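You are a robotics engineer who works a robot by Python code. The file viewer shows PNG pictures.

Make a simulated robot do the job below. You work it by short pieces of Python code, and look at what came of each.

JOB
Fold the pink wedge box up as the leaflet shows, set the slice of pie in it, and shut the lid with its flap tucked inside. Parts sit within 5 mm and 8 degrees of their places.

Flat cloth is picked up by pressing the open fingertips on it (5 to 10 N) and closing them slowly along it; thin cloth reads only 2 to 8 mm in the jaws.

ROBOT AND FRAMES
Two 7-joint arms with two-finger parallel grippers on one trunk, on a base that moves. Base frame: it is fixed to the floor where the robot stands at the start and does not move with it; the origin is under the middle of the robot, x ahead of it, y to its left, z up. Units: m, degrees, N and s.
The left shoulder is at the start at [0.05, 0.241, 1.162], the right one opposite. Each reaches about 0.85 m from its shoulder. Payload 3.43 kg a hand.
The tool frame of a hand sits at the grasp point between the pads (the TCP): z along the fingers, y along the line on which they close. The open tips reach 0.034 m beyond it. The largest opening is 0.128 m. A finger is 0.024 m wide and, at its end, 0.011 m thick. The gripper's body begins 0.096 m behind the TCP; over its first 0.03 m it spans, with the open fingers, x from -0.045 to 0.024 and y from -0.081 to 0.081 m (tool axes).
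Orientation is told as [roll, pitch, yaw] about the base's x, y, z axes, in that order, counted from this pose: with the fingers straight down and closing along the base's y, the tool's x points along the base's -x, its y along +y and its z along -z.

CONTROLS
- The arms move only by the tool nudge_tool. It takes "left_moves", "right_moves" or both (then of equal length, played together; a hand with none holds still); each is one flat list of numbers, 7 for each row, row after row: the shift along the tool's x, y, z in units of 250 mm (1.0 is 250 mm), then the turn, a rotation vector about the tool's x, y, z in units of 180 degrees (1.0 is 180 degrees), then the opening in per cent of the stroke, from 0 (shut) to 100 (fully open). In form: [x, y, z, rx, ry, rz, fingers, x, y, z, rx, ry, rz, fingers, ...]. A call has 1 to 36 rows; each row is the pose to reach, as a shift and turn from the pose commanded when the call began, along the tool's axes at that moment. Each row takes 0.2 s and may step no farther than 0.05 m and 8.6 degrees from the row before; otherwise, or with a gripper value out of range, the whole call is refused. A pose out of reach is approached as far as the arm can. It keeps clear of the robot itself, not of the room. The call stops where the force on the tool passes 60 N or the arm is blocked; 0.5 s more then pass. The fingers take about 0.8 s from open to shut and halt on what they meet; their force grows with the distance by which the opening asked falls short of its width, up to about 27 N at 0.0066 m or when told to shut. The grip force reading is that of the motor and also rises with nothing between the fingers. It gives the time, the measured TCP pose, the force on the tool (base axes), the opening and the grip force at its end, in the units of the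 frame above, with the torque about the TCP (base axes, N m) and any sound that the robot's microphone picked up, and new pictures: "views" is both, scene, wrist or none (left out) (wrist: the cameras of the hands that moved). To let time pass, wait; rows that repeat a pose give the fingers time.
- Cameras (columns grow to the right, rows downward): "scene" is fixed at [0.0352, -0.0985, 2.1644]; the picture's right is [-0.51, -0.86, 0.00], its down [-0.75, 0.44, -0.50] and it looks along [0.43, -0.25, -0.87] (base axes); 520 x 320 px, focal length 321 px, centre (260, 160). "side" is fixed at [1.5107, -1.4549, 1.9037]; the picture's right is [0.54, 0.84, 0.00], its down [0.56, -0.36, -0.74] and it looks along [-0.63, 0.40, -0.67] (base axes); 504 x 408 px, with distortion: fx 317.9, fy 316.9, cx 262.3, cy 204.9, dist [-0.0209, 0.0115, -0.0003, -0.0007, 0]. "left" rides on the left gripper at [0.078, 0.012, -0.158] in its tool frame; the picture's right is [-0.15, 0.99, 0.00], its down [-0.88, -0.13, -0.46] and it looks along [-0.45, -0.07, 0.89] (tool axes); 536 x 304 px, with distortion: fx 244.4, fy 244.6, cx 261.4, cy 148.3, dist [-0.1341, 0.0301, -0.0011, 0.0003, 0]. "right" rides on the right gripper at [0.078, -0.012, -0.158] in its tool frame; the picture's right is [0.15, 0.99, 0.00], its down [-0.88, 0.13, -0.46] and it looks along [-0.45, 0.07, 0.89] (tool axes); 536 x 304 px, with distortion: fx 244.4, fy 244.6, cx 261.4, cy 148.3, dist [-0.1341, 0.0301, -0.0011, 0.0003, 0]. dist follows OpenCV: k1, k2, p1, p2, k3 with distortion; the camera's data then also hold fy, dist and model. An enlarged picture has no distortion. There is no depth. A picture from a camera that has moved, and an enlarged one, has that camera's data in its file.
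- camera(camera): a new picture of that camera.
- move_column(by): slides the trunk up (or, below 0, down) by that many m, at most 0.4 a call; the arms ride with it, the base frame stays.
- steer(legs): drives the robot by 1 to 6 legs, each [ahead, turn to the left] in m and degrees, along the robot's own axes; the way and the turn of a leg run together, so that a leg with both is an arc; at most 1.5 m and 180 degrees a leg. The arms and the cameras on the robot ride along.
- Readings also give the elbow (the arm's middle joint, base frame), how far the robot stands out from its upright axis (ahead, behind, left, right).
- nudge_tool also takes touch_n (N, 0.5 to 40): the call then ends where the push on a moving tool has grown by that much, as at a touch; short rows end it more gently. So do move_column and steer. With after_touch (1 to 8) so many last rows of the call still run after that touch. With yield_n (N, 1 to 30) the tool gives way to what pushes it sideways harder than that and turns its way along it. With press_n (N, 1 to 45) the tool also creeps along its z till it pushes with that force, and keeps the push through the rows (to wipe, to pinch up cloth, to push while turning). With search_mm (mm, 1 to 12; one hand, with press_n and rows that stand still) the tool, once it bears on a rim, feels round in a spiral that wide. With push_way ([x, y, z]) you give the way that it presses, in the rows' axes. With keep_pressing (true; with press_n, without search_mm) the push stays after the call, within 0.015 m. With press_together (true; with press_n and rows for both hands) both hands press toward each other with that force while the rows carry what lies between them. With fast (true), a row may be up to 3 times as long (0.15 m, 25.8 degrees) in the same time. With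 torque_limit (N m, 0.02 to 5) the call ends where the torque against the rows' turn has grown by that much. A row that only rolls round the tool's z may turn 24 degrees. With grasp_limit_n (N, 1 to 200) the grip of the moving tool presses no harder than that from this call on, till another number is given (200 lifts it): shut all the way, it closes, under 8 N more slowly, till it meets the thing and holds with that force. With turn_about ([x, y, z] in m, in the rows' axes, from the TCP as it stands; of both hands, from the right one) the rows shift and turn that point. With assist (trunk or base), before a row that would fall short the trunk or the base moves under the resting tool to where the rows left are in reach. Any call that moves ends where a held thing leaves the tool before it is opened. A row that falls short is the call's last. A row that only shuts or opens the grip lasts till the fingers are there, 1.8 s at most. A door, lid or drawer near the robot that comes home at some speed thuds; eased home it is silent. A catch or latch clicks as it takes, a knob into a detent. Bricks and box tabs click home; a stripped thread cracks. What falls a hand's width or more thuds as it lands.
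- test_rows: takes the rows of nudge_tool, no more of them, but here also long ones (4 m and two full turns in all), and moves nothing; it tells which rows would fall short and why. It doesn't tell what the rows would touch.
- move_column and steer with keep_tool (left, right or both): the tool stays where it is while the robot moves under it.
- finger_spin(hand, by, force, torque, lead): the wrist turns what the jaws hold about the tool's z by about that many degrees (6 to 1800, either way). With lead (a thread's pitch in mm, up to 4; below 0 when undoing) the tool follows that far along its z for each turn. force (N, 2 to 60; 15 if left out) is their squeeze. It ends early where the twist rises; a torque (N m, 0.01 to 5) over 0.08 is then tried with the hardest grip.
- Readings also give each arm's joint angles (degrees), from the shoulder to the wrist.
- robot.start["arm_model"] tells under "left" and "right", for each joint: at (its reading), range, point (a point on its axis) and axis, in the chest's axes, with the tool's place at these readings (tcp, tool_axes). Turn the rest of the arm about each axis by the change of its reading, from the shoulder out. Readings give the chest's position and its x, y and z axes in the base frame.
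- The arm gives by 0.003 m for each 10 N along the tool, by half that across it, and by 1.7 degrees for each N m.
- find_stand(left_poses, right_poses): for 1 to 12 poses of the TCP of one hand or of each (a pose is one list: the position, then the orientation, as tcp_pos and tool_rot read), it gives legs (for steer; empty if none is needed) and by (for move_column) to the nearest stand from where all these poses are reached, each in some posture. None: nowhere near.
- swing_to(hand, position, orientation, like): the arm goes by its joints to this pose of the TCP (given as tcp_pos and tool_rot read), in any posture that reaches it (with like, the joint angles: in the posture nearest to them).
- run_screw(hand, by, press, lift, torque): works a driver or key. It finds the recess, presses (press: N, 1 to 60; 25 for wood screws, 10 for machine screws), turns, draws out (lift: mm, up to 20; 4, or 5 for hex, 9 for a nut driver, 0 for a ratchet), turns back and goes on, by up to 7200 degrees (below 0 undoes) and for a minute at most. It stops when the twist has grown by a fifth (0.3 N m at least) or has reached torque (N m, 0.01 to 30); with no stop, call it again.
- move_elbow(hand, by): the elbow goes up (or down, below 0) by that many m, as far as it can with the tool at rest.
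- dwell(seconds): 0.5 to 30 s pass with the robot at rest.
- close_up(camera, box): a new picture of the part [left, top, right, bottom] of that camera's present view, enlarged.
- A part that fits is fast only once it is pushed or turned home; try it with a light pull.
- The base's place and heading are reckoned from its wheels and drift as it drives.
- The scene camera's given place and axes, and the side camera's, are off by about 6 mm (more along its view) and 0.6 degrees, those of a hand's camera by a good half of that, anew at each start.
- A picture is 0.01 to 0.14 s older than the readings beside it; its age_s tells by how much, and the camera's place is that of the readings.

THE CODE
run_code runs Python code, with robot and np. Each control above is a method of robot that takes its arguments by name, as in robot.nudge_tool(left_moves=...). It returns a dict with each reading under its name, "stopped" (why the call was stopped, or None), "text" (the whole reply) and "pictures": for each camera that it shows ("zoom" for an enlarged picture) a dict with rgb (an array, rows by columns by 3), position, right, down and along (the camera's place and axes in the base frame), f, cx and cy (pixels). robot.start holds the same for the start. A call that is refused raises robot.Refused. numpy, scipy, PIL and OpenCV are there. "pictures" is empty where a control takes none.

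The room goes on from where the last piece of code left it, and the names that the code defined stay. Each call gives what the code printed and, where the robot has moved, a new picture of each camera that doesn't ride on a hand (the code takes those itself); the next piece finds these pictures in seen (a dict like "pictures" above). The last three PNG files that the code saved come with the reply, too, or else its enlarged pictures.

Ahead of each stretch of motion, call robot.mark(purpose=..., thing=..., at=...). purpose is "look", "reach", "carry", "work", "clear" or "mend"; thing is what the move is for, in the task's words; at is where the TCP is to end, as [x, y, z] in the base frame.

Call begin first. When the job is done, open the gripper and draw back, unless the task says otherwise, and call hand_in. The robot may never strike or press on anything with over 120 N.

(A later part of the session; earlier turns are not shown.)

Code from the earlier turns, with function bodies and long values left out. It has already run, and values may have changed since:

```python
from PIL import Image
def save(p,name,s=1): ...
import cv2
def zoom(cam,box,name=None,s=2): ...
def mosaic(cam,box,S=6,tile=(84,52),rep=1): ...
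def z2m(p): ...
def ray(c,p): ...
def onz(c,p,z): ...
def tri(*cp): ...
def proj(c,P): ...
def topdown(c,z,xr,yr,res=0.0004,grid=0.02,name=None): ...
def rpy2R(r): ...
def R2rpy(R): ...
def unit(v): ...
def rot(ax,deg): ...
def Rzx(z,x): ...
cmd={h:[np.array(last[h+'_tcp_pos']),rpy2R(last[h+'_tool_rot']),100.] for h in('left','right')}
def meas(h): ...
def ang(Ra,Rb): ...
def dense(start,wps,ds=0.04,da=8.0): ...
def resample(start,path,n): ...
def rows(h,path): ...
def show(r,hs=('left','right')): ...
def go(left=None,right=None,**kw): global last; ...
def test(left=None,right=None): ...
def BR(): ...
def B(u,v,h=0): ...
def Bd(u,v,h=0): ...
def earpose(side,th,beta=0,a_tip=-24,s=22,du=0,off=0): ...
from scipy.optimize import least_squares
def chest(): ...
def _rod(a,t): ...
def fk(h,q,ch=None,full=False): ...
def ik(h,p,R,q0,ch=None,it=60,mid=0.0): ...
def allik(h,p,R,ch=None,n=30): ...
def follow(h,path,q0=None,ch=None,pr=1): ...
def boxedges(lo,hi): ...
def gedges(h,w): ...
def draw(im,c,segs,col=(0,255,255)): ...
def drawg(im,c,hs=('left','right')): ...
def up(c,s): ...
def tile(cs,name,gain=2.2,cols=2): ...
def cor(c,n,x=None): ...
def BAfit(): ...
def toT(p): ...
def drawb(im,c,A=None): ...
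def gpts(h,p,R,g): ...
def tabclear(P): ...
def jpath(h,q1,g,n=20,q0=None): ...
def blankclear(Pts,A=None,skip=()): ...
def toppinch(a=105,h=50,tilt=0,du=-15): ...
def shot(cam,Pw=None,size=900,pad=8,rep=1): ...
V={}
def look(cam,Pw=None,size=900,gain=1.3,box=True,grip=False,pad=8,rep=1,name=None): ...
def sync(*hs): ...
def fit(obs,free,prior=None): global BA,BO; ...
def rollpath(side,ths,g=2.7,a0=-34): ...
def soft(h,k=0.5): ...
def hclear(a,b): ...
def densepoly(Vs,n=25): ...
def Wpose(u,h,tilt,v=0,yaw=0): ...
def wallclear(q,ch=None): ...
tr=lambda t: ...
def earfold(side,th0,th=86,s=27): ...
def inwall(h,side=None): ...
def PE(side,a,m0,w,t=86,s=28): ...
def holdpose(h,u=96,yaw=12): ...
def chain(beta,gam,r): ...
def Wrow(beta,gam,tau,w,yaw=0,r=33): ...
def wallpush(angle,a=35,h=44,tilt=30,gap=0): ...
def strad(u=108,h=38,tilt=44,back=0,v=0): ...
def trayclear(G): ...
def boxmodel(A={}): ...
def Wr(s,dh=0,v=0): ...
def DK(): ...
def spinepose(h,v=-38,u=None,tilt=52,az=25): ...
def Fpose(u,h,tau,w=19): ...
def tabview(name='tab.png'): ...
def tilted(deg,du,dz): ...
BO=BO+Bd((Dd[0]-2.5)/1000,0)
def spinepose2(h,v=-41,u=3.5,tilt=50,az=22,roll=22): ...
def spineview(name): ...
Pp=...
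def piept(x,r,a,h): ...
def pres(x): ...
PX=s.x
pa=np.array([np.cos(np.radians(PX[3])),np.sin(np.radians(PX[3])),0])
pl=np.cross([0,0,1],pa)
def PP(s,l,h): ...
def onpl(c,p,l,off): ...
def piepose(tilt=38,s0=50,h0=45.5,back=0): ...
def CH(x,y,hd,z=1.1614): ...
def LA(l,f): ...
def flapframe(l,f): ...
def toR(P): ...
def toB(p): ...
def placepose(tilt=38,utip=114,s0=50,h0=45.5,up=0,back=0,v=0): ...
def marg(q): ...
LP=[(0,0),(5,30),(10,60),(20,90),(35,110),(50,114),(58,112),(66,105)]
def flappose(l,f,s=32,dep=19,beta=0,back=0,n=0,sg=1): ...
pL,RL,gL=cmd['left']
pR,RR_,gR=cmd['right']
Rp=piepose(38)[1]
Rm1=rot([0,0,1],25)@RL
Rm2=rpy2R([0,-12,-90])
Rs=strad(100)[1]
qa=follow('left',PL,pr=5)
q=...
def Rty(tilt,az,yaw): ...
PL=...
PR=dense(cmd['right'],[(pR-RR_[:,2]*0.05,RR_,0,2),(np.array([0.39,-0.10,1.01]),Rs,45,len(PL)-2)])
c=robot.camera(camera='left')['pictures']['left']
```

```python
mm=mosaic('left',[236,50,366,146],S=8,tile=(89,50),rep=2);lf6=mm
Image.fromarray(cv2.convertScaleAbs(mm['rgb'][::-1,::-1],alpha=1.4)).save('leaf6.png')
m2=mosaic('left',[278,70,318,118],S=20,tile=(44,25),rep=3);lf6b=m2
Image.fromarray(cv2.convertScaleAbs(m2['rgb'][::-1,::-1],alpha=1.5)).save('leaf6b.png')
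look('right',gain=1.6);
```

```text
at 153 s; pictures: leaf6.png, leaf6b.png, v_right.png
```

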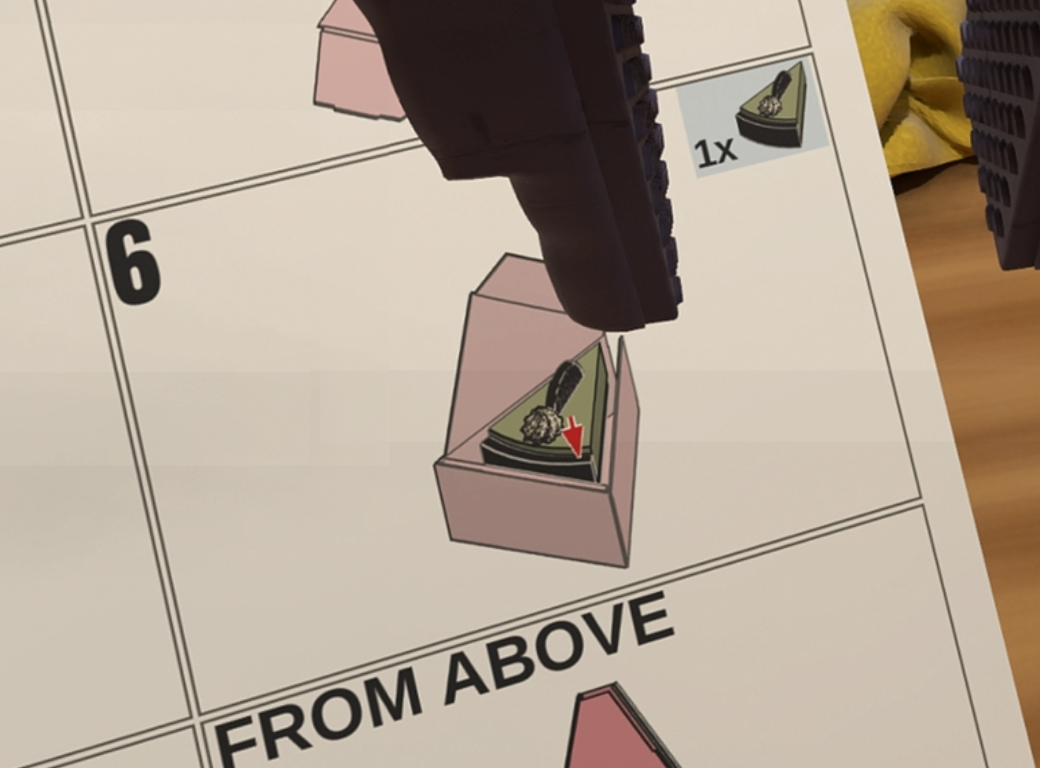

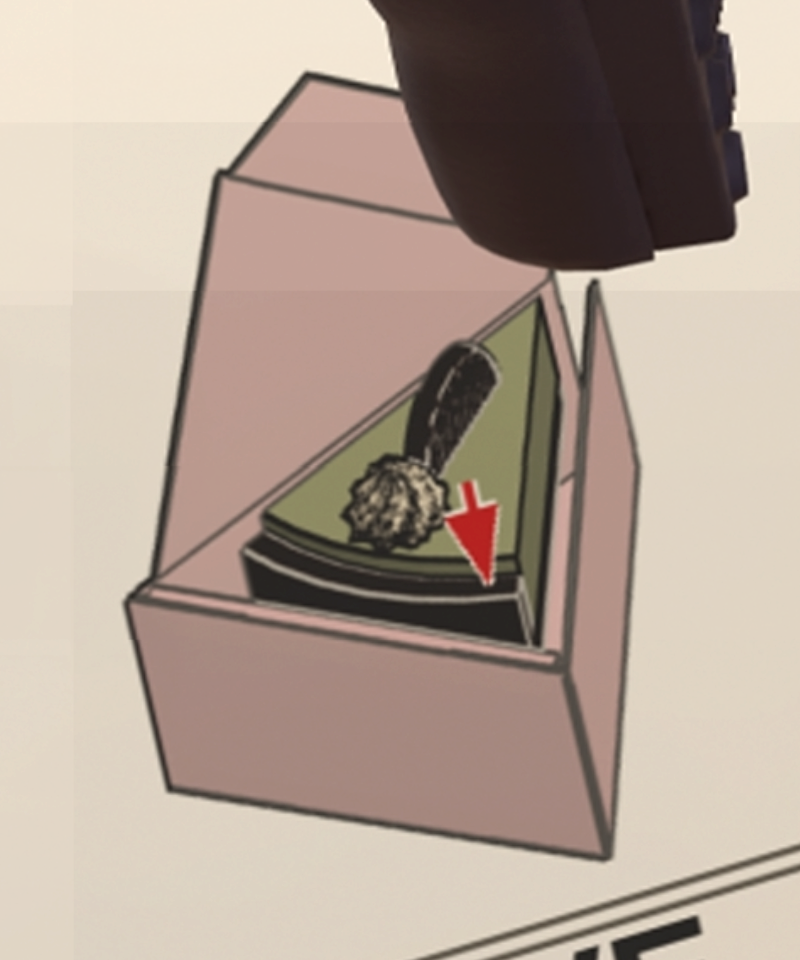

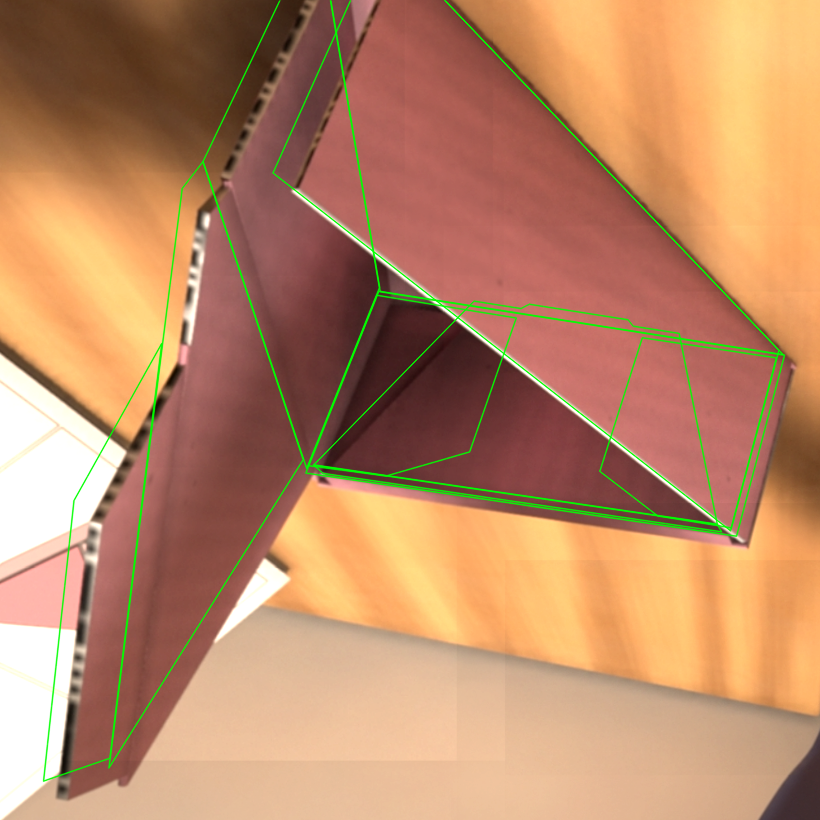

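```python
M0={k:toB(v) for k,v in boxmodel(LA(0,0)).items()}
bx=[((-2.85,62.3,65),(127,601)),((-2.85,-62.3,65),(566,671)),((-2.85,62.3,0),(169,789)),((-2.85,-62.3,0),(609,857)),((130,-6.5,64.5),(595,282)),((130.3,-7.2,0),(639,466)),((129.7,5.8,64),(552,278)),(M0['lid'][3],(219,171)),(M0['flap'][1],(307,73)),(M0['lid'][0],(153,581))]
al=np.radians(22.5)
pi_=[((0,0,35.65),(541,295)),((-94.5*np.cos(al),94.5*np.sin(al),35.65),(263,516)),((-94.5*np.cos(al),-94.5*np.sin(al),35.65),(517,557)),((-102.1*np.cos(al),102.1*np.sin(al),30.25),(242,549)),((-102.1*np.cos(al),-102.1*np.sin(al),30.25),(518,596))]
def lres(x,sc=False):
    P=np.array([b[0] for b in bx]+[np.array(b[0])*(x[13] if sc else 1)+[x[11],0,x[12]] for b in pi_]);U=np.array([b[1] for b in bx+pi_])
    A=x[:8].reshape(2,4);w=1+P@x[8:11]*1e-3
    return np.r_[((P@A[:,:3].T+A[:,3])/w[:,None]-U).ravel(),x[13]-1]
for sc in (False,True):
    s=least_squares(lres,[1.7,-3.5,-.6,390,-2.7,-.5,-2.9,820,0,0,0,114,40,1],args=(sc,));J=s.jac;C=np.linalg.inv(J.T@J)*np.mean(s.fun**2)*2
    print(s.x[8:].round(2),np.sqrt(np.diag(C))[11:].round(2),s.fun.round(0))
fit([('scene','wR',1,(738,338)),('scene','wR',2,(689,268)),('scene','wR',3,(357,724)),('scene','lid',3,(213,175)),('scene','flap',1,(332,130)),('scene','flap',2,(550,154)),
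     ('right','wR',2,(294,190)),('right','wL',2,(226,181)),('right','lid',2,(204,210)),('right','flap',2,(93,523)),('right','flap',1,(63,797)),('right','lid',3,(123,785)),('right','wR',3,(742,540)),('right','wR',0,(793,367)),
     ('side','wR',2,(215,531)),('side','flap',1,(549,165)),('side','lid',3,(642,184))],['x','y','z','yaw','wL','wR','lid'])
```

```text
[  0.07  -0.12  -0.05 112.82  37.49   1.  ] [0.53 0.66 2.04] [-2.  1.  0.  1. -0.  1. -1.  0.  1. -0.  1. -0.  1. -2. -1.  3.  0. -2.  2. -1. -3.  4. -1. -1.  0.  0.  1. -1.  1. -3.  0.]
[  0.13  -0.12  -0.04 113.83  36.81   1.01] [0.6  0.61 0.01] [-1.  0. -1.  1.  1.  1. -1.  0. -0.  0.  0. -1.  0. -1. -0.  2.  0. -2.  2. -2. -1.  2. -2. -1.  1.  0. -0. -0.  2. -2.  0.]
BO [0.5649 0.094  0.8432] BA -84.29 T [[ 53.5 110.6   1.2]] {'wR': 90.0, 'eR': 112.0, 'wL': 91.4, 'lid': -3.1, 'eL': 112.0, 'back': 90.0, 'sp': 90.0, 'inn': 90.0, 'pitch': 0.0, 'roll': 0.0, 'lift': 0.0} res [ 0.5  1.9  0.   0.7  0.2  1.7 -0.1  0.7 -0.3  0.3 -0.1  0.7 -1.6 -0.4  0.1 -0.1  0.2 -0.6 -0.3 -1.2 -1.4 -0.5 -0.2 -1.1 -0.4 -0.  -1.5 -2.6  0.4
 -1.8  0.6 -1.9  0.3 -2.7]
at 153 s; pictures: none, as the robot has not moved
```

```python
BO[2]=0.8412
cs=cor(robot.camera(camera='side')['pictures']['side'],'side')
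print([onz(cs,np.array(p)/3,0).round(2) for p in ((680,465),(825,428),(620,470),(100,590))])
robot.mark(purpose='reach',thing='slice of pie',at=[1.085,-0.527,0.927])
r=robot.steer(legs=[[0,-75]],keep_tool='left');last=r;print(r['text']);sync('left','right')
for cam,bx_ in (('scene',[100,150,400,320]),('side',[240,0,480,230])):
    mm=mosaic(cam,bx_,S=4,tile=(126,80));Image.fromarray(cv2.convertScaleAbs(mm['rgb'],alpha=1.3)).save('o_'+cam+'.png');V[cam]=cor(mm,cam)
```

```text
[array([-1.19, -0.22,  0.  ]), array([-1.11,  0.36,  0.  ]), array([-1.28, -0.42,  0.  ]), array([-1.56, -2.08,  0.  ])]
time: 163.8
left_tcp_pos: [0.7086, 0.0084, 1.0943]
left_tool_rot: [-0.3, -37.9, -6.5]
left_force: [0.4, -0.3, -0.3]
left_moment: [0.0, 0.0, 0.01]
left_width: 0.0314
left_finger_force: 0.0
left_joint angles: [67.3, 138.6, -60.7, 119.8, 80.4, -70.7, 57.4]
left_elbow: [0.3988, 0.2747, 1.2588]
right_tcp_pos: [0.0148, -0.3999, 1.0086]
right_tool_rot: [0.5, -44.0, 21.7]
right_force: [-0.7, 0.3, 0.6]
right_moment: [0.0, 0.04, 0.0]
right_width: 0.0578
right_finger_force: 0.0
right_joint angles: [64.1, 55.7, -55.5, 116.3, 110.6, -73.3, -40.0]
right_elbow: [-0.4031, -0.3559, 1.0899]
trunk travel left (down, up): [-0.334, 0.067]
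robot x, y, heading: [0.0026, -0.0028, -73.6]
stands out: [0.465, 0.28, 0.72, 0.559]
chest position: [0.0003, 0.0004, 1.1631]
chest axes: [[0.2848, -0.9586, 0.0001], [0.9586, 0.2848, 0.0], [-0.0001, 0.0001, 1.0]]
at 164 s; pictures: scene, side, o_scene.png, o_side.png
```

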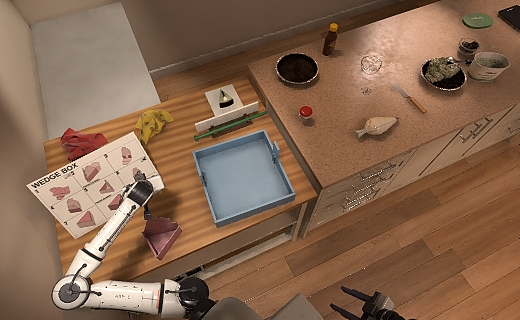

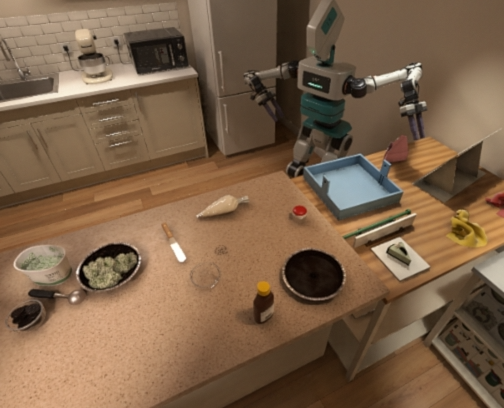

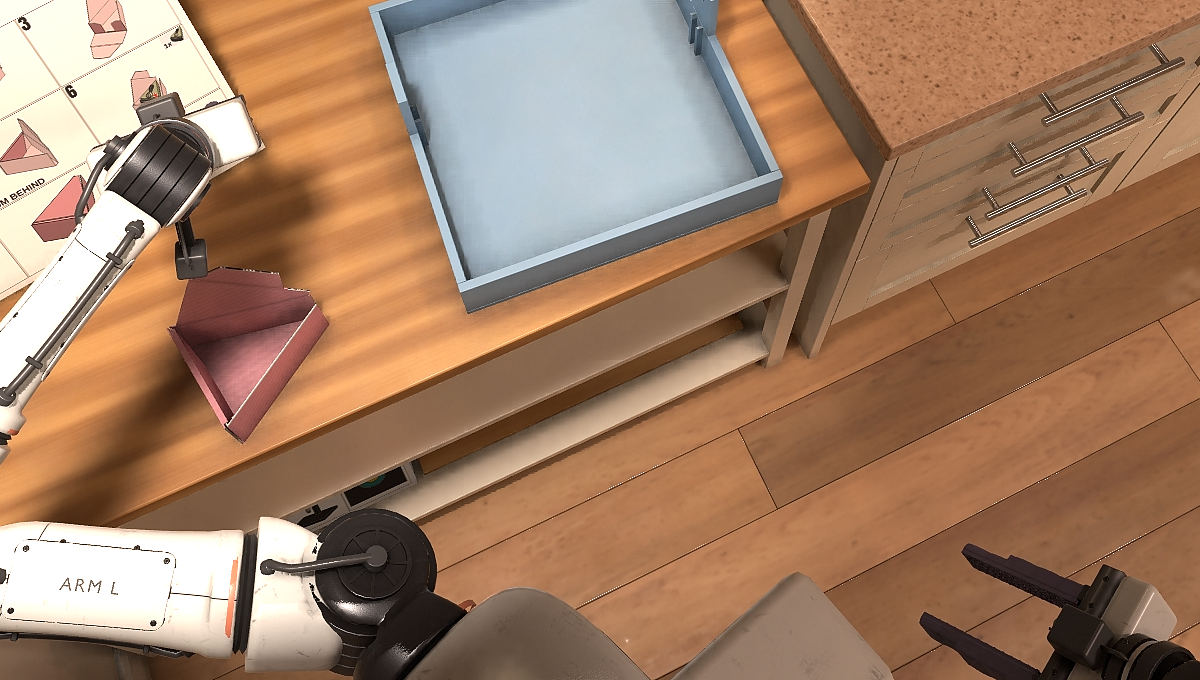

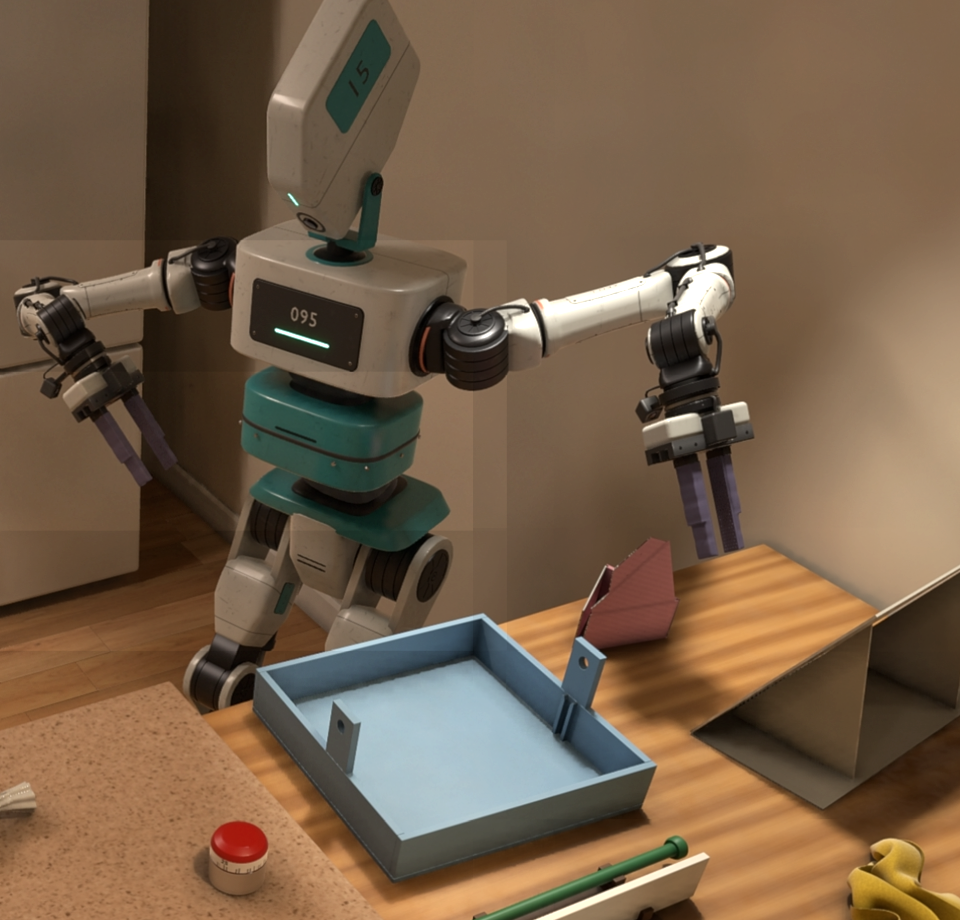

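```python
cp,cR=chest()
def onlat(c,p,y):
    o,d=ray(c,p);o=cR.T@(o-[cp[0],cp[1],0]);d=cR.T@d;return (o+d*(y-o[1])/d[1]).round(3)
for y in (-0.10,-0.14,-0.18): print('right knee front',onlat(V['side'],(205,700),y))
for y in (0.18,0.22,0.25): print('left hip',onlat(V['side'],(432,570),y))
print('shelf',onz(V['scene'],(767,367),0),onz(V['scene'],(810,358),0),'table corner',onz(V['scene'],(870,183),0.84))
```

```text
right knee front [ 0.21  -0.1    0.447]
right knee front [ 0.152 -0.14   0.396]
right knee front [ 0.095 -0.18   0.344]
left hip [-0.067  0.18   0.713]
left hip [0.022 0.22  0.769]
left hip [0.088 0.25  0.81 ]
shelf [ 0.4512 -0.599   0.    ] [ 0.4253 -0.6701  0.    ] table corner [ 0.4005 -0.6197  0.84  ]
at 164 s; pictures: none, as the robot has not moved
```

```python
r=robot.steer(legs=[[0.47,-3]]);last=r;print(r['text']);sync('left','right')
cl=look('left',Pp,box=False,pad=12,gain=1.6)
pL,RL,_=cmd['left'];G=gpts('left',*cmd['left'])[:7*12*4]
look('scene',G,box=False,grip=True);look('side',G,box=False,grip=True,gain=1.8);
```

```text
time: 166.9
left_tcp_pos: [0.8313, -0.4966, 1.0942]
left_tool_rot: [-0.2, -38.0, -10.3]
left_force: [-0.4, -0.4, -0.5]
left_moment: [0.0, 0.01, 0.02]
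left_width: 0.0314
left_finger_force: 0.1
left_joint angles: [67.2, 138.6, -60.7, 119.8, 80.4, -70.7, 57.4]
left_elbow: [0.5366, -0.21, 1.2564]
right_tcp_pos: [0.1136, -0.8631, 1.009]
right_tool_rot: [0.4, -43.9, 18.0]
right_force: [0.0, 0.0, 0.7]
right_moment: [0.02, 0.03, 0.02]
right_width: 0.0578
right_finger_force: 0.1
right_joint angles: [64.1, 55.7, -55.5, 116.3, 110.6, -73.3, -40.0]
right_elbow: [-0.3013, -0.7873, 1.0906]
trunk travel left (down, up): [-0.334, 0.067]
robot x, y, heading: [0.124, -0.4619, -77.2]
stands out: [0.465, 0.28, 0.72, 0.559]
chest position: [0.1246, -0.4613, 1.1628]
chest axes: [[0.2249, -0.9744, -0.0002], [0.9744, 0.2249, 0.0001], [-0.0001, -0.0003, 1.0]]
at 167 s; pictures: scene, side, v_left.png, v_scene.png, v_side.png
```

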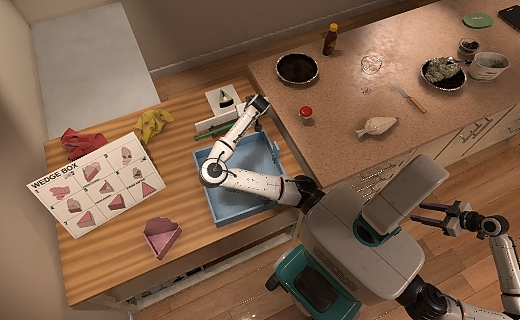

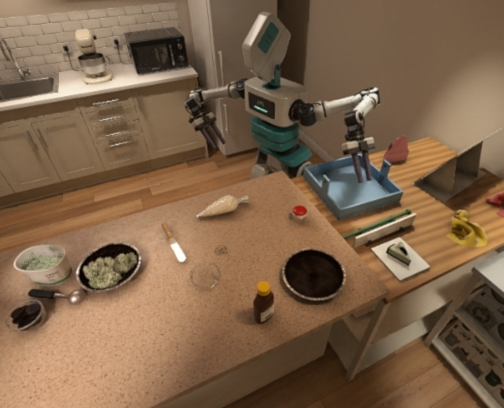

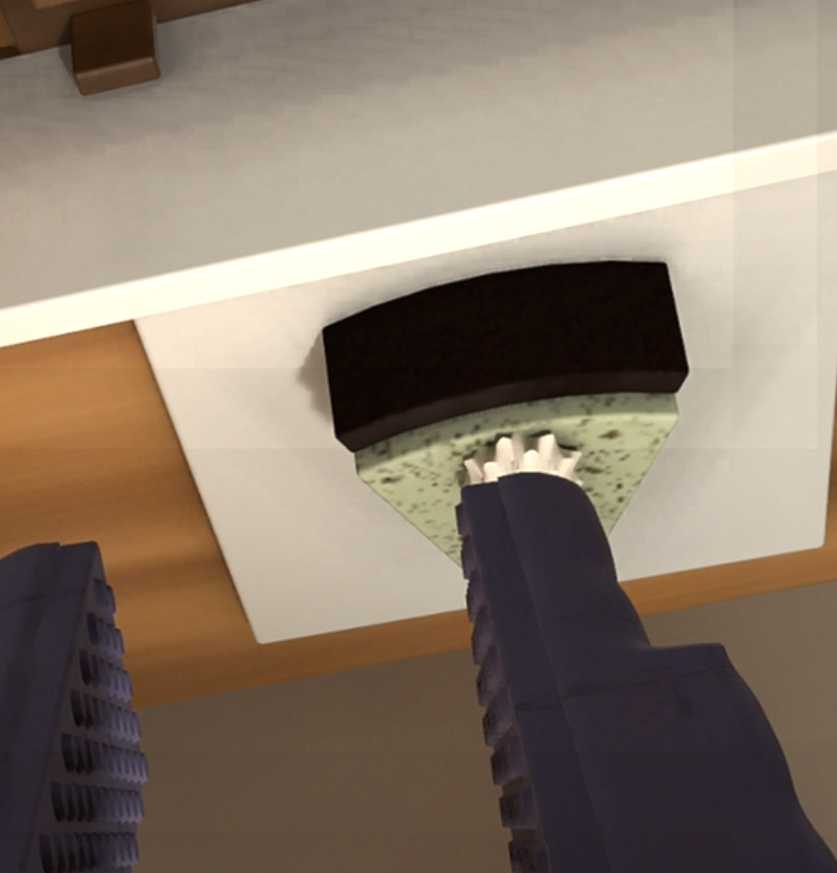

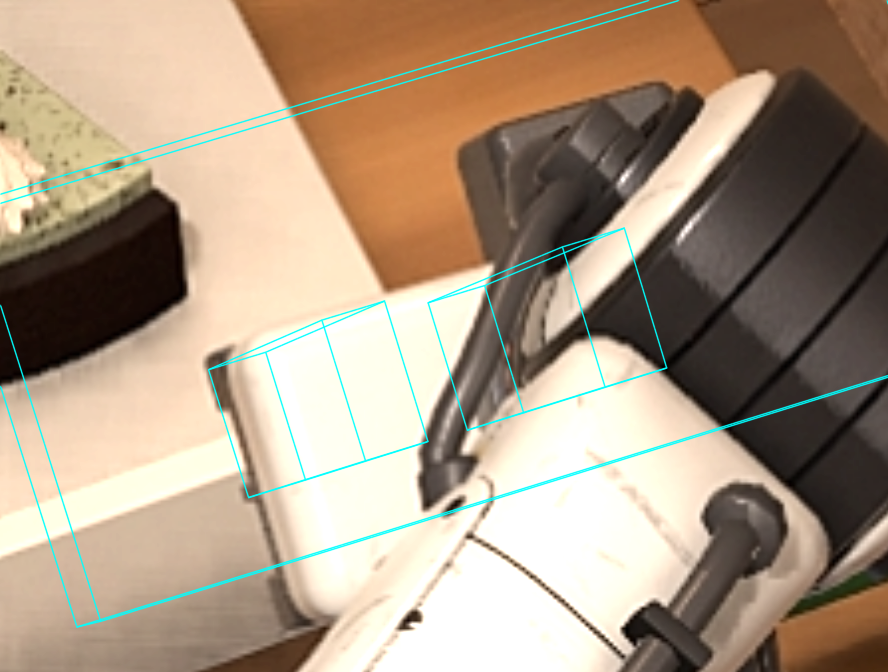

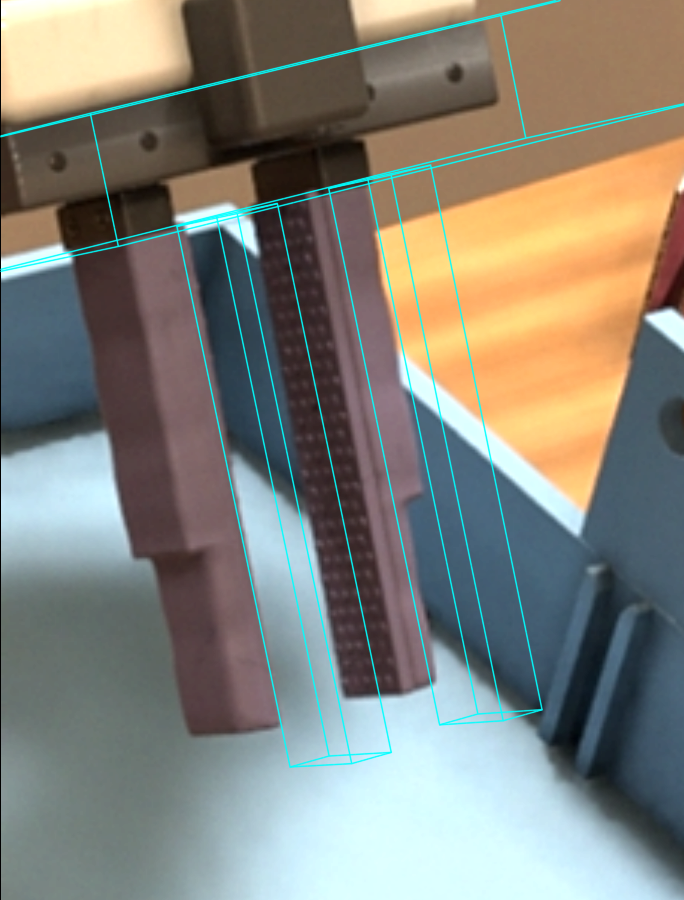

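```python
PX0=PX.copy();PX[4:9]=[102.5,94.8,35.7,30.3,22.5]
def piefit(obs,free=(0,1,2,3)):
    global PX,pa,pl
    def res(d):
        x=PX.copy();x[list(free)]+=d*np.array([1e-3,1e-3,1e-3,1,1,1,1,1,1])[list(free)];R_,Rf,H_,Hc,al=x[4:9]
        K={'tip':(0,0,H_),'tipb':(0,0,0),'fl':(Rf,al,H_),'fr':(Rf,-al,H_),'cl':(R_,al,Hc),'cr':(R_,-al,Hc),'bl':(R_,al,0),'br':(R_,-al,0)};r=[]
        for c,k,p in obs:
            W=piept(x,*K[k]);r+=list((proj(c,W)[0]-p)*((W-c['position'])@c['along'])/c['f']*1000)
        res.x=x;return np.array(r)
    s=least_squares(res,np.zeros(len(free)));res(s.x);PX=res.x
    pa=np.array([np.cos(np.radians(PX[3])),np.sin(np.radians(PX[3])),0]);pl=np.cross([0,0,1],pa);print(PX[:9].round(4),s.fun.round(1))
O1=[(cl,'br',(323,328)),(cl,'bl',(666,264)),(cl,'cr',(336,436)),(cl,'cl',(688,371)),(cl,'fr',(357,472)),(cl,'fl',(678,415))]
piefit(O1);PX[2]=0.852;piefit(O1,(0,1,3))
pg,Rg=piepose(38);pre=pg-Rg[:,2]*0.035+np.array([0,0,0.025])-pa*0.02
PL=dense(cmd['left'],[((cmd['left'][0]+pre)/2+[0,0,0.015],Rg,26),(pre,Rg,26)],ds=0.035)
follow('left',PL+[(pg,Rg,20)],pr=2);test(left=PL+[(pg,Rg,20)]);print(pre,pg)
```

```text
[  1.1796  -0.5168   0.8511  -7.4153 102.5     94.8     35.7     30.3     22.5   ] [-0.1  0.  -0.2 -0.   0.1  0.   0.   0.3 -0.1 -0.1  0.2 -0.2]
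[  1.1784  -0.5167   0.852   -7.4293 102.5     94.8     35.7     30.3     22.5   ] [-0.2 -0.  -0.1 -0.1  0.   0.1  0.1  0.3 -0.2  0.   0.3 -0.2]
0 [ 67. 135. -63. 115.  78. -69.  56.] err 0.0000 elbow [ 0.55 -0.22  1.25]
2 [ 67. 128. -67. 102.  75. -65.  53.] err 0.0000 elbow [ 0.59 -0.24  1.24]
4 [ 66. 119. -71.  88.  75. -60.  47.] err 0.0000 elbow [ 0.62 -0.27  1.22]
6 [ 66. 109. -75.  70.  77. -54.  39.] err 0.0000 elbow [ 0.64 -0.31  1.2 ]
8 [ 67.  89. -84.  33.  94. -44.  17.] err 0.0000 elbow [ 0.68 -0.41  1.16]
every row is in reach
[ 1.0669 -0.5021  0.9769] [ 1.1081 -0.5075  0.9243]
at 167 s; pictures: scene, side
```

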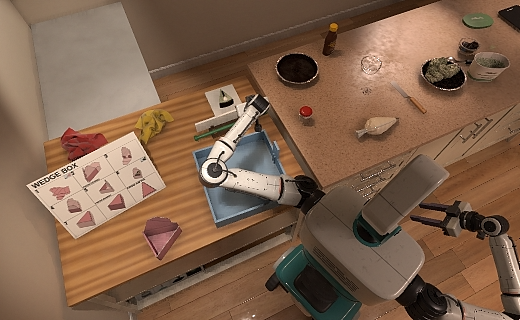

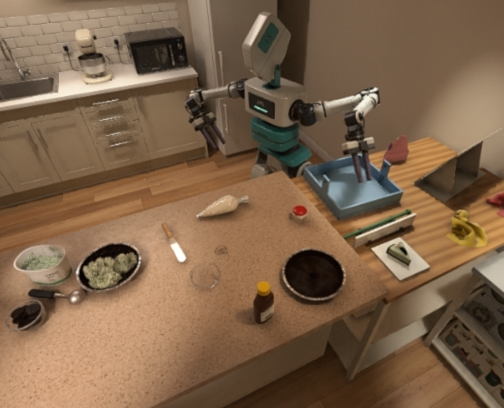

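```python
robot.mark(purpose='reach',thing='slice of pie',at=[float(a) for a in pg])
r=go(left=PL)
def piebox(): return np.array([PP(s,l,h) for s in (-5,108) for l in (-45,45) for h in (0,60)])
def drawpie(name,c,gain=1.5,grip=False):
    im=cv2.convertScaleAbs(c['rgb'],alpha=gain);R_,Rf,H_,Hc,al=PX[4:9];A=np.linspace(-al,al,9);T=np.linspace(0,np.pi,14)
    for L in ([piept(PX,0,0,H_)]+[piept(PX,Rf,a,H_) for a in A],[piept(PX,R_,a,Hc) for a in A]+[piept(PX,R_,a,0) for a in A[::-1]],*[[PP(47.5+21*np.cos(t),l,H_+21*np.sin(t)) for t in T] for l in (-5,5)]):
        cv2.polylines(im,[proj(c,np.array(L)).round().astype(np.int32)],True,(255,0,255),1,cv2.LINE_AA)
    if grip: drawg(im,c)
    Image.fromarray(im).save(name)
cl2=shot('left',piebox());drawpie('v_left.png',cl2,grip=True)
look('side',np.vstack([Pp,Pp+[0,0,.07]]),box=False,gain=1.6);
```

```text
t 169.0 stopped: None
  left [1.0656, -0.5021, 0.9755] [-0.3, -37.6, -7.1] F [-0.3, -0.6, 1.5] M [-0.05, -0.03, -0.01] w 0.0314 0.1 q [63.5, 103.3, -75.2, 57.8, 82.1, -50.2, 32.2]
  > left joints allow a turn about the tool's z of: [200.0, -140.0]
  err left [-1.3056  0.0298 -1.3727] 0.49
at 169 s; pictures: scene, side, v_left.png, v_side.png
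```

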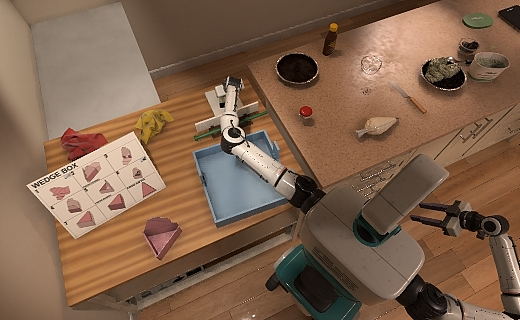

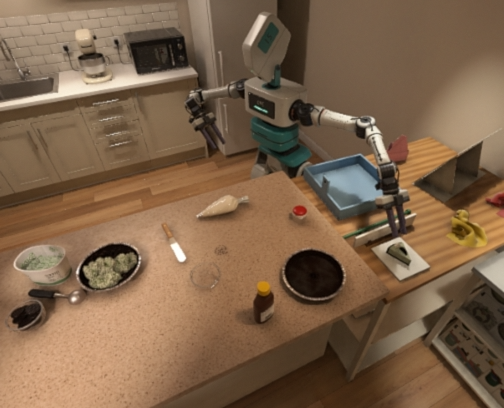

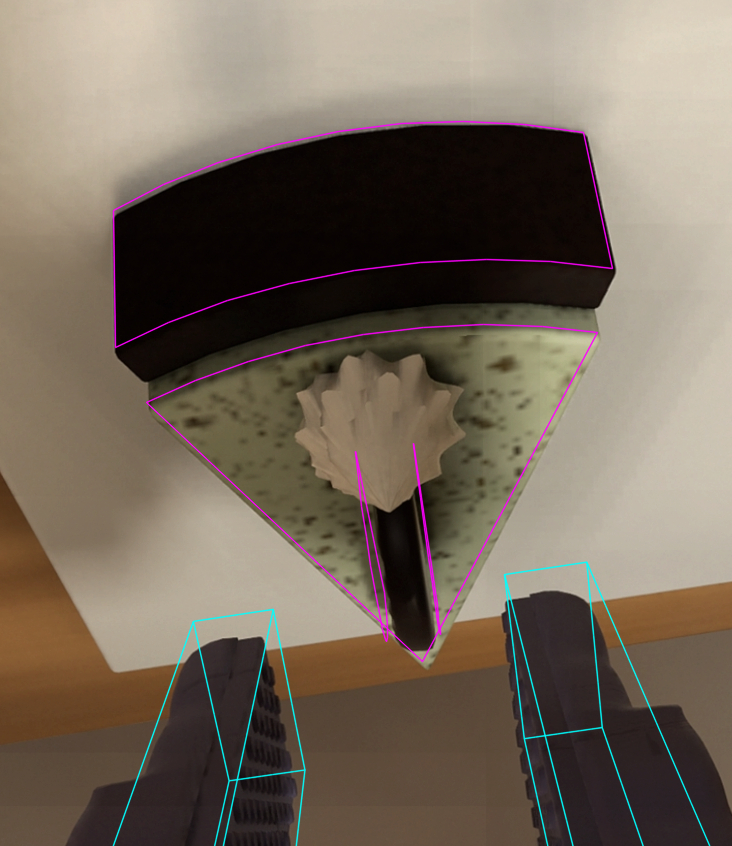

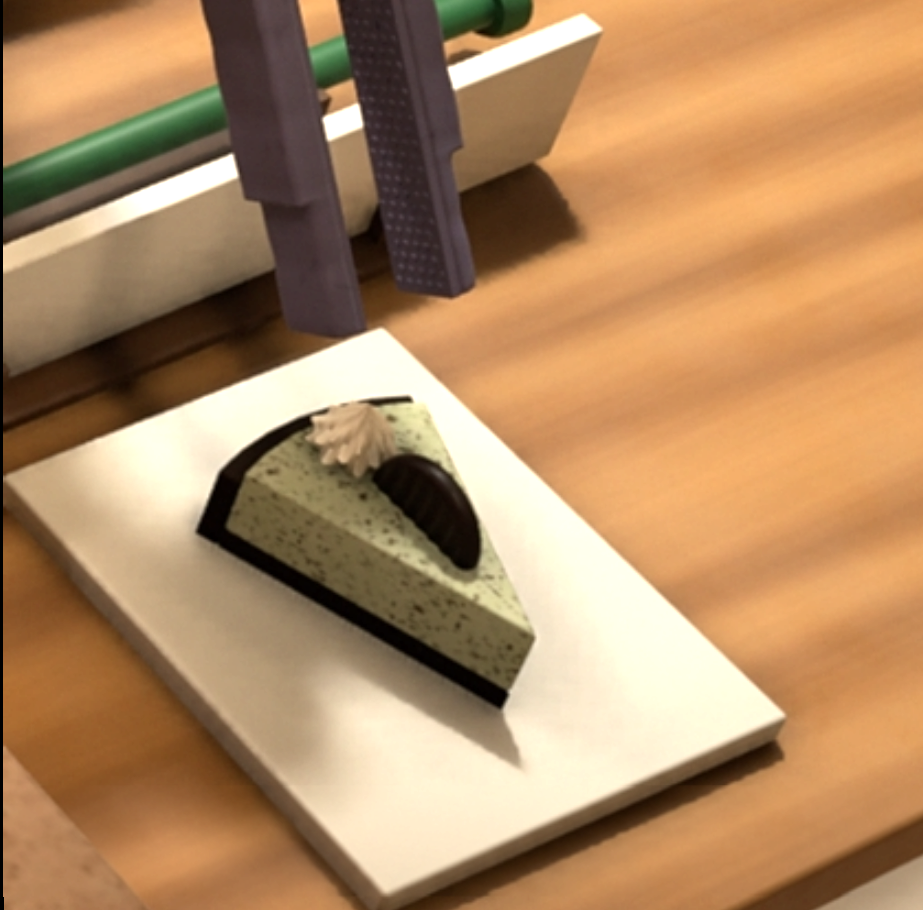

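```python
O2=[(cl2,'br',(114,215)),(cl2,'bl',(586,133)),(cl2,'cr',(115,350)),(cl2,'cl',(615,271)),(cl2,'fr',(148,406)),(cl2,'fl',(600,337)),(cl2,'tip',(427,669))]
piefit(O1+O2,(0,1,2,3,4,5,6,7))
pg,Rg=piepose(38,49,45.5);corr=np.array([0.0012,0,0.0014])
PL=dense(cmd['left'],[(pg+corr-Rg[:,2]*0.008+[0,0,0.016],Rg,20,2),(pg+corr,Rg,17,3)])
r=go(left=PL)
cl3=shot('left',piebox());drawpie('v_left.png',cl3,grip=True)
look('side',np.vstack([Pp,Pp+[0,0,.03]]),box=False,gain=1.6);print((meas('left')[0]-pg)*1000)
```

```text
[  1.1813  -0.5165   0.8506  -7.1868 103.5198  95.8025  36.4533  30.2696  22.5   ] [-0.3  0.2  0.2 -0.2 -0.1  0.1  0.4  0.1 -0.2  0.6  0.8  0.2  0.1 -0.2 -0.3  0.3  0.3  0.  -0.3 -0.2 -0.   0.3 -0.  -0.2 -0.4 -1. ]
t 170.4 stopped: None
  left [1.1112, -0.509, 0.9244] [0.0, -38.0, -6.8] F [0.0, -0.3, 0.4] M [0.0, -0.01, 0.0] w 0.0217 0.1 q [61.7, 87.0, -77.5, 28.6, 93.8, -44.0, 15.1]
  > left joints allow a turn about the tool's z of: [180.0, -150.0]
  err left [-1.8973 -1.2144  0.1295] 0.39
[-0.6973 -1.2144  1.5295]
at 170 s; pictures: scene, side, v_left.png, v_side.png
```

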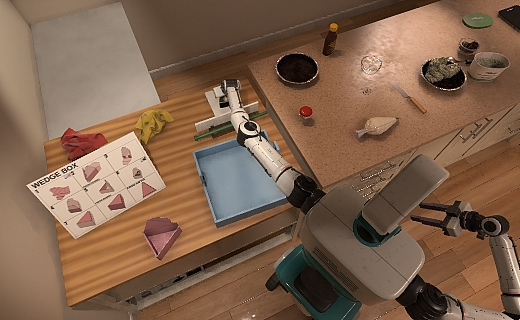

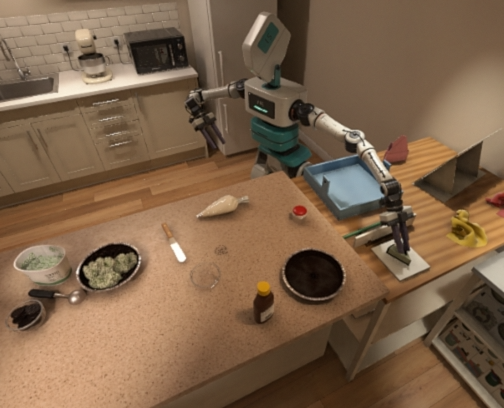

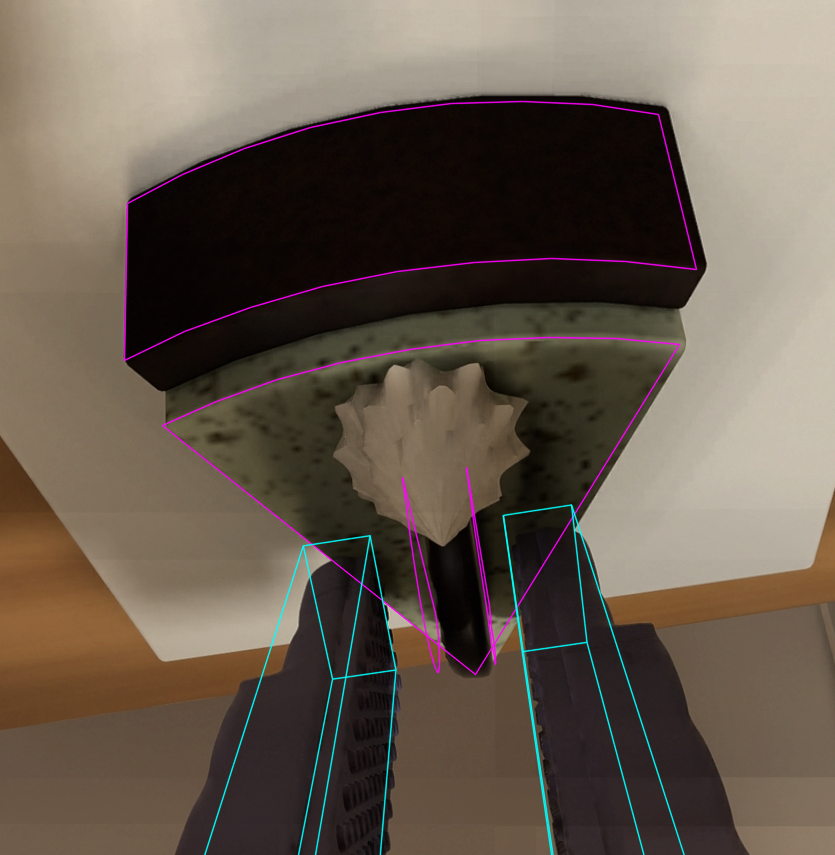

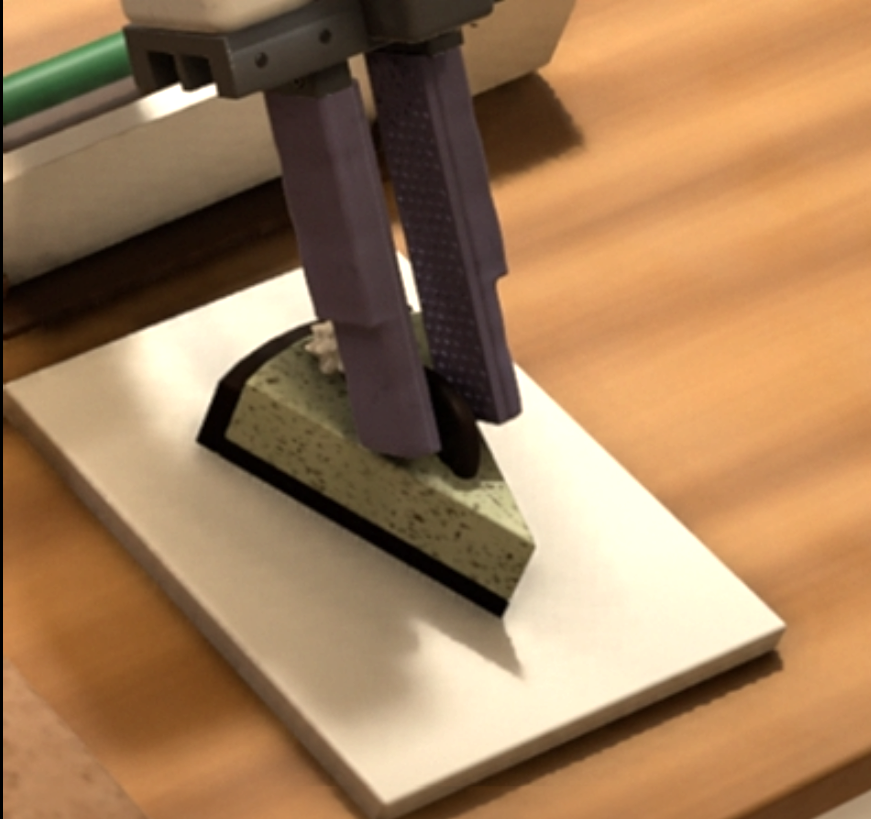

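```python
p1=cmd['left'][0]+np.array([0.0008,0.001,-0.002])
r=go(left=[(p1,Rg,17),(p1,Rg,0)],grasp_limit_n=16)
cl3=shot('left',piebox());drawpie('v_left.png',cl3,grip=True)
look('side',np.vstack([Pp,Pp+[0,0,.03]]),box=False,gain=1.6);print((meas('left')[0]-pg)*1000)
```

```text
t 171.6 stopped: None
  left [1.113, -0.5062, 0.9234] [0.0, -37.9, -7.1] F [-0.5, -0.3, 4.1] M [-0.06, -0.07, 0.0] w 0.0058 24.5 q [62.0, 85.8, -76.9, 26.0, 94.7, -44.5, 12.5]
  > left joints allow a turn about the tool's z of: [180.0, -160.0]
  err left [-0.8973  0.5856  1.1295] 0.13
[1.1027 1.5856 0.5295]
at 172 s; pictures: scene, side, v_left.png, v_side.png
```

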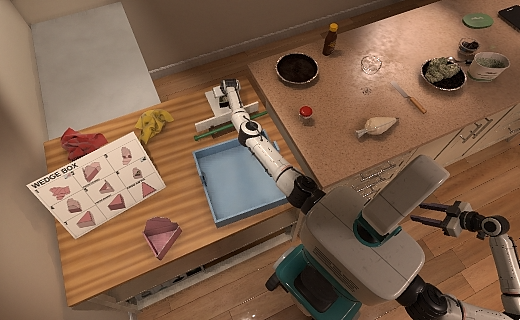

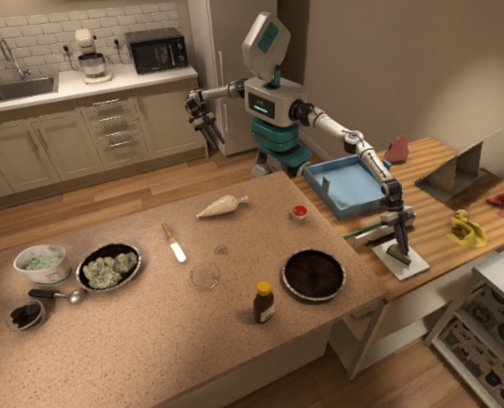

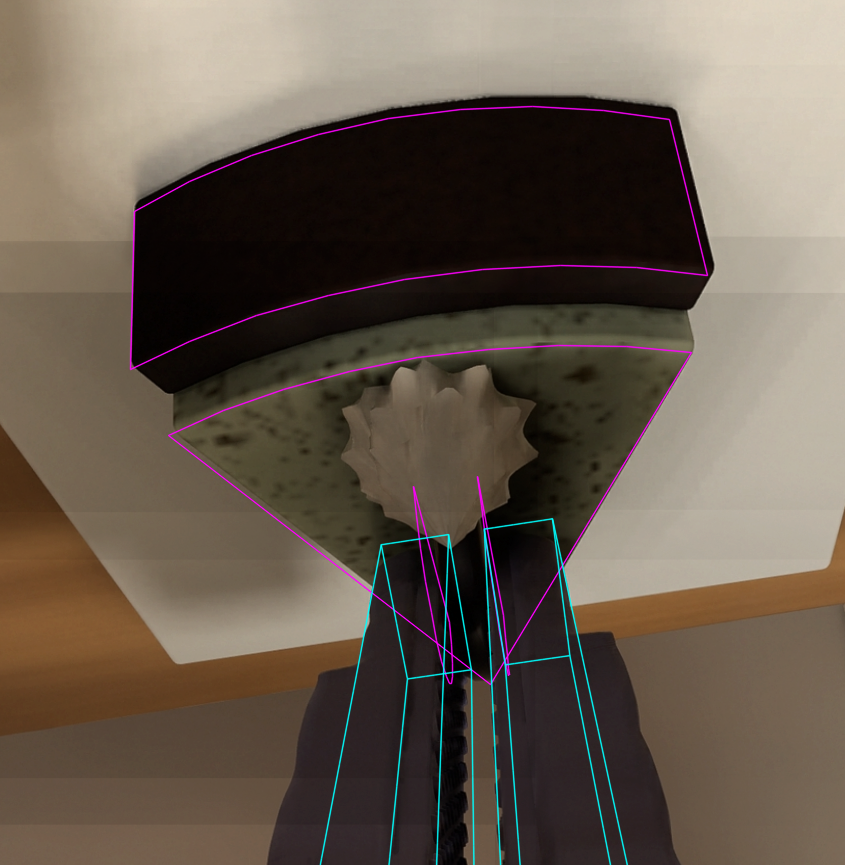

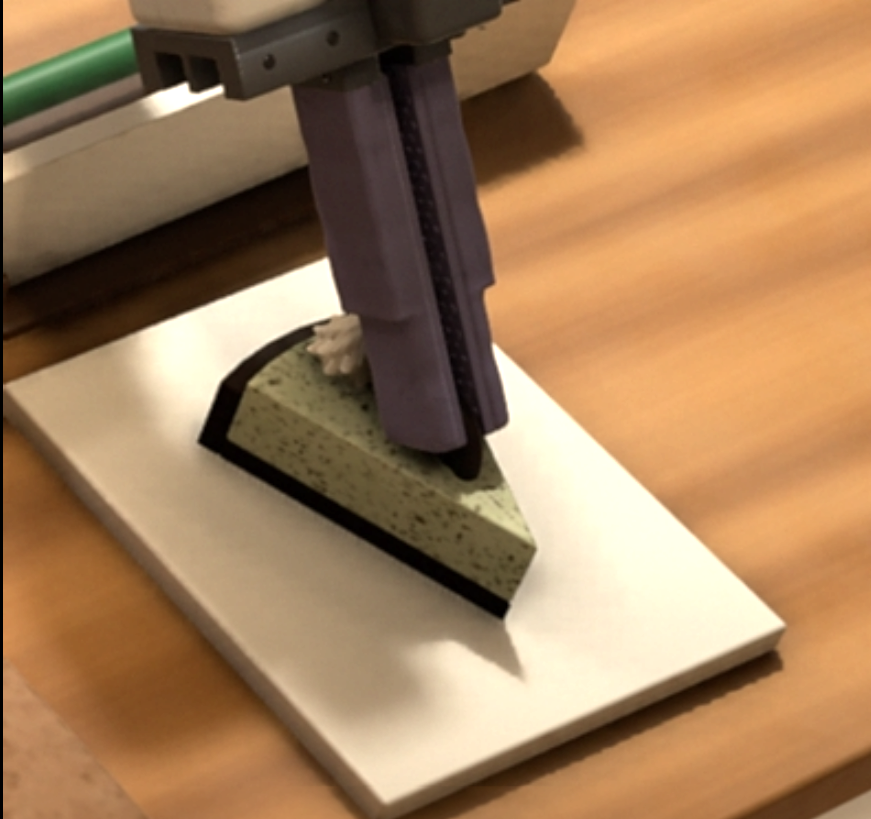

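```python
piefit([(cl3,'br',(136,203)),(cl3,'bl',(676,108)),(cl3,'cr',(132,363)),(cl3,'cl',(714,267)),(cl3,'fr',(173,428)),(cl3,'fl',(694,345))],(0,1,3))
pm,Rm=meas('left');grasp_h=pm[2]-PX[2];print('tcp above pie bottom',grasp_h,'tip in tool',Rm.T@(PX[:3]-pm)*1000)
robot.mark(purpose='carry',thing='slice of pie',at=[float(a) for a in placepose()[0]])
r=go(left=[(p1+[0,0,0.004],Rg,0),(p1+[-0.001,0,0.013],Rg,0),(p1+[-0.003,0,0.028],Rg,0)])
cl4=shot('left',piebox()+[0,0,.026]);Image.fromarray(cv2.convertScaleAbs(cl4['rgb'],alpha=1.5)).save('v_left.png')
look('side',np.vstack([Pp,Pp+[0,0,.03]]),box=False,gain=1.6);
```

```text
[  1.1801  -0.5153   0.8506  -7.0167 103.5198  95.8025  36.4533  30.2696  22.5   ] [ 0.   0.1 -0.1  0.2  0.  -0.1 -0.  -0.1 -0.3  0.1  0.4 -0.2]
tcp above pie bottom 0.072821835040771 tip in tool [-8.7359 -0.7499 99.0872]
t 172.8 stopped: None
  left [1.1097, -0.5058, 0.9501] [-0.1, -38.1, -7.2] F [-0.5, 0.2, -0.3] M [0.0, 0.01, -0.03] w 0.0064 17.0 q [65.5, 89.8, -74.6, 32.7, 87.4, -47.9, 16.7]
  > left joints allow a turn about the tool's z of: [190.0, -150.0]
  err left [-1.1973  0.9856 -0.1705] 0.15
at 173 s; pictures: scene, side, v_left.png, v_side.png
```

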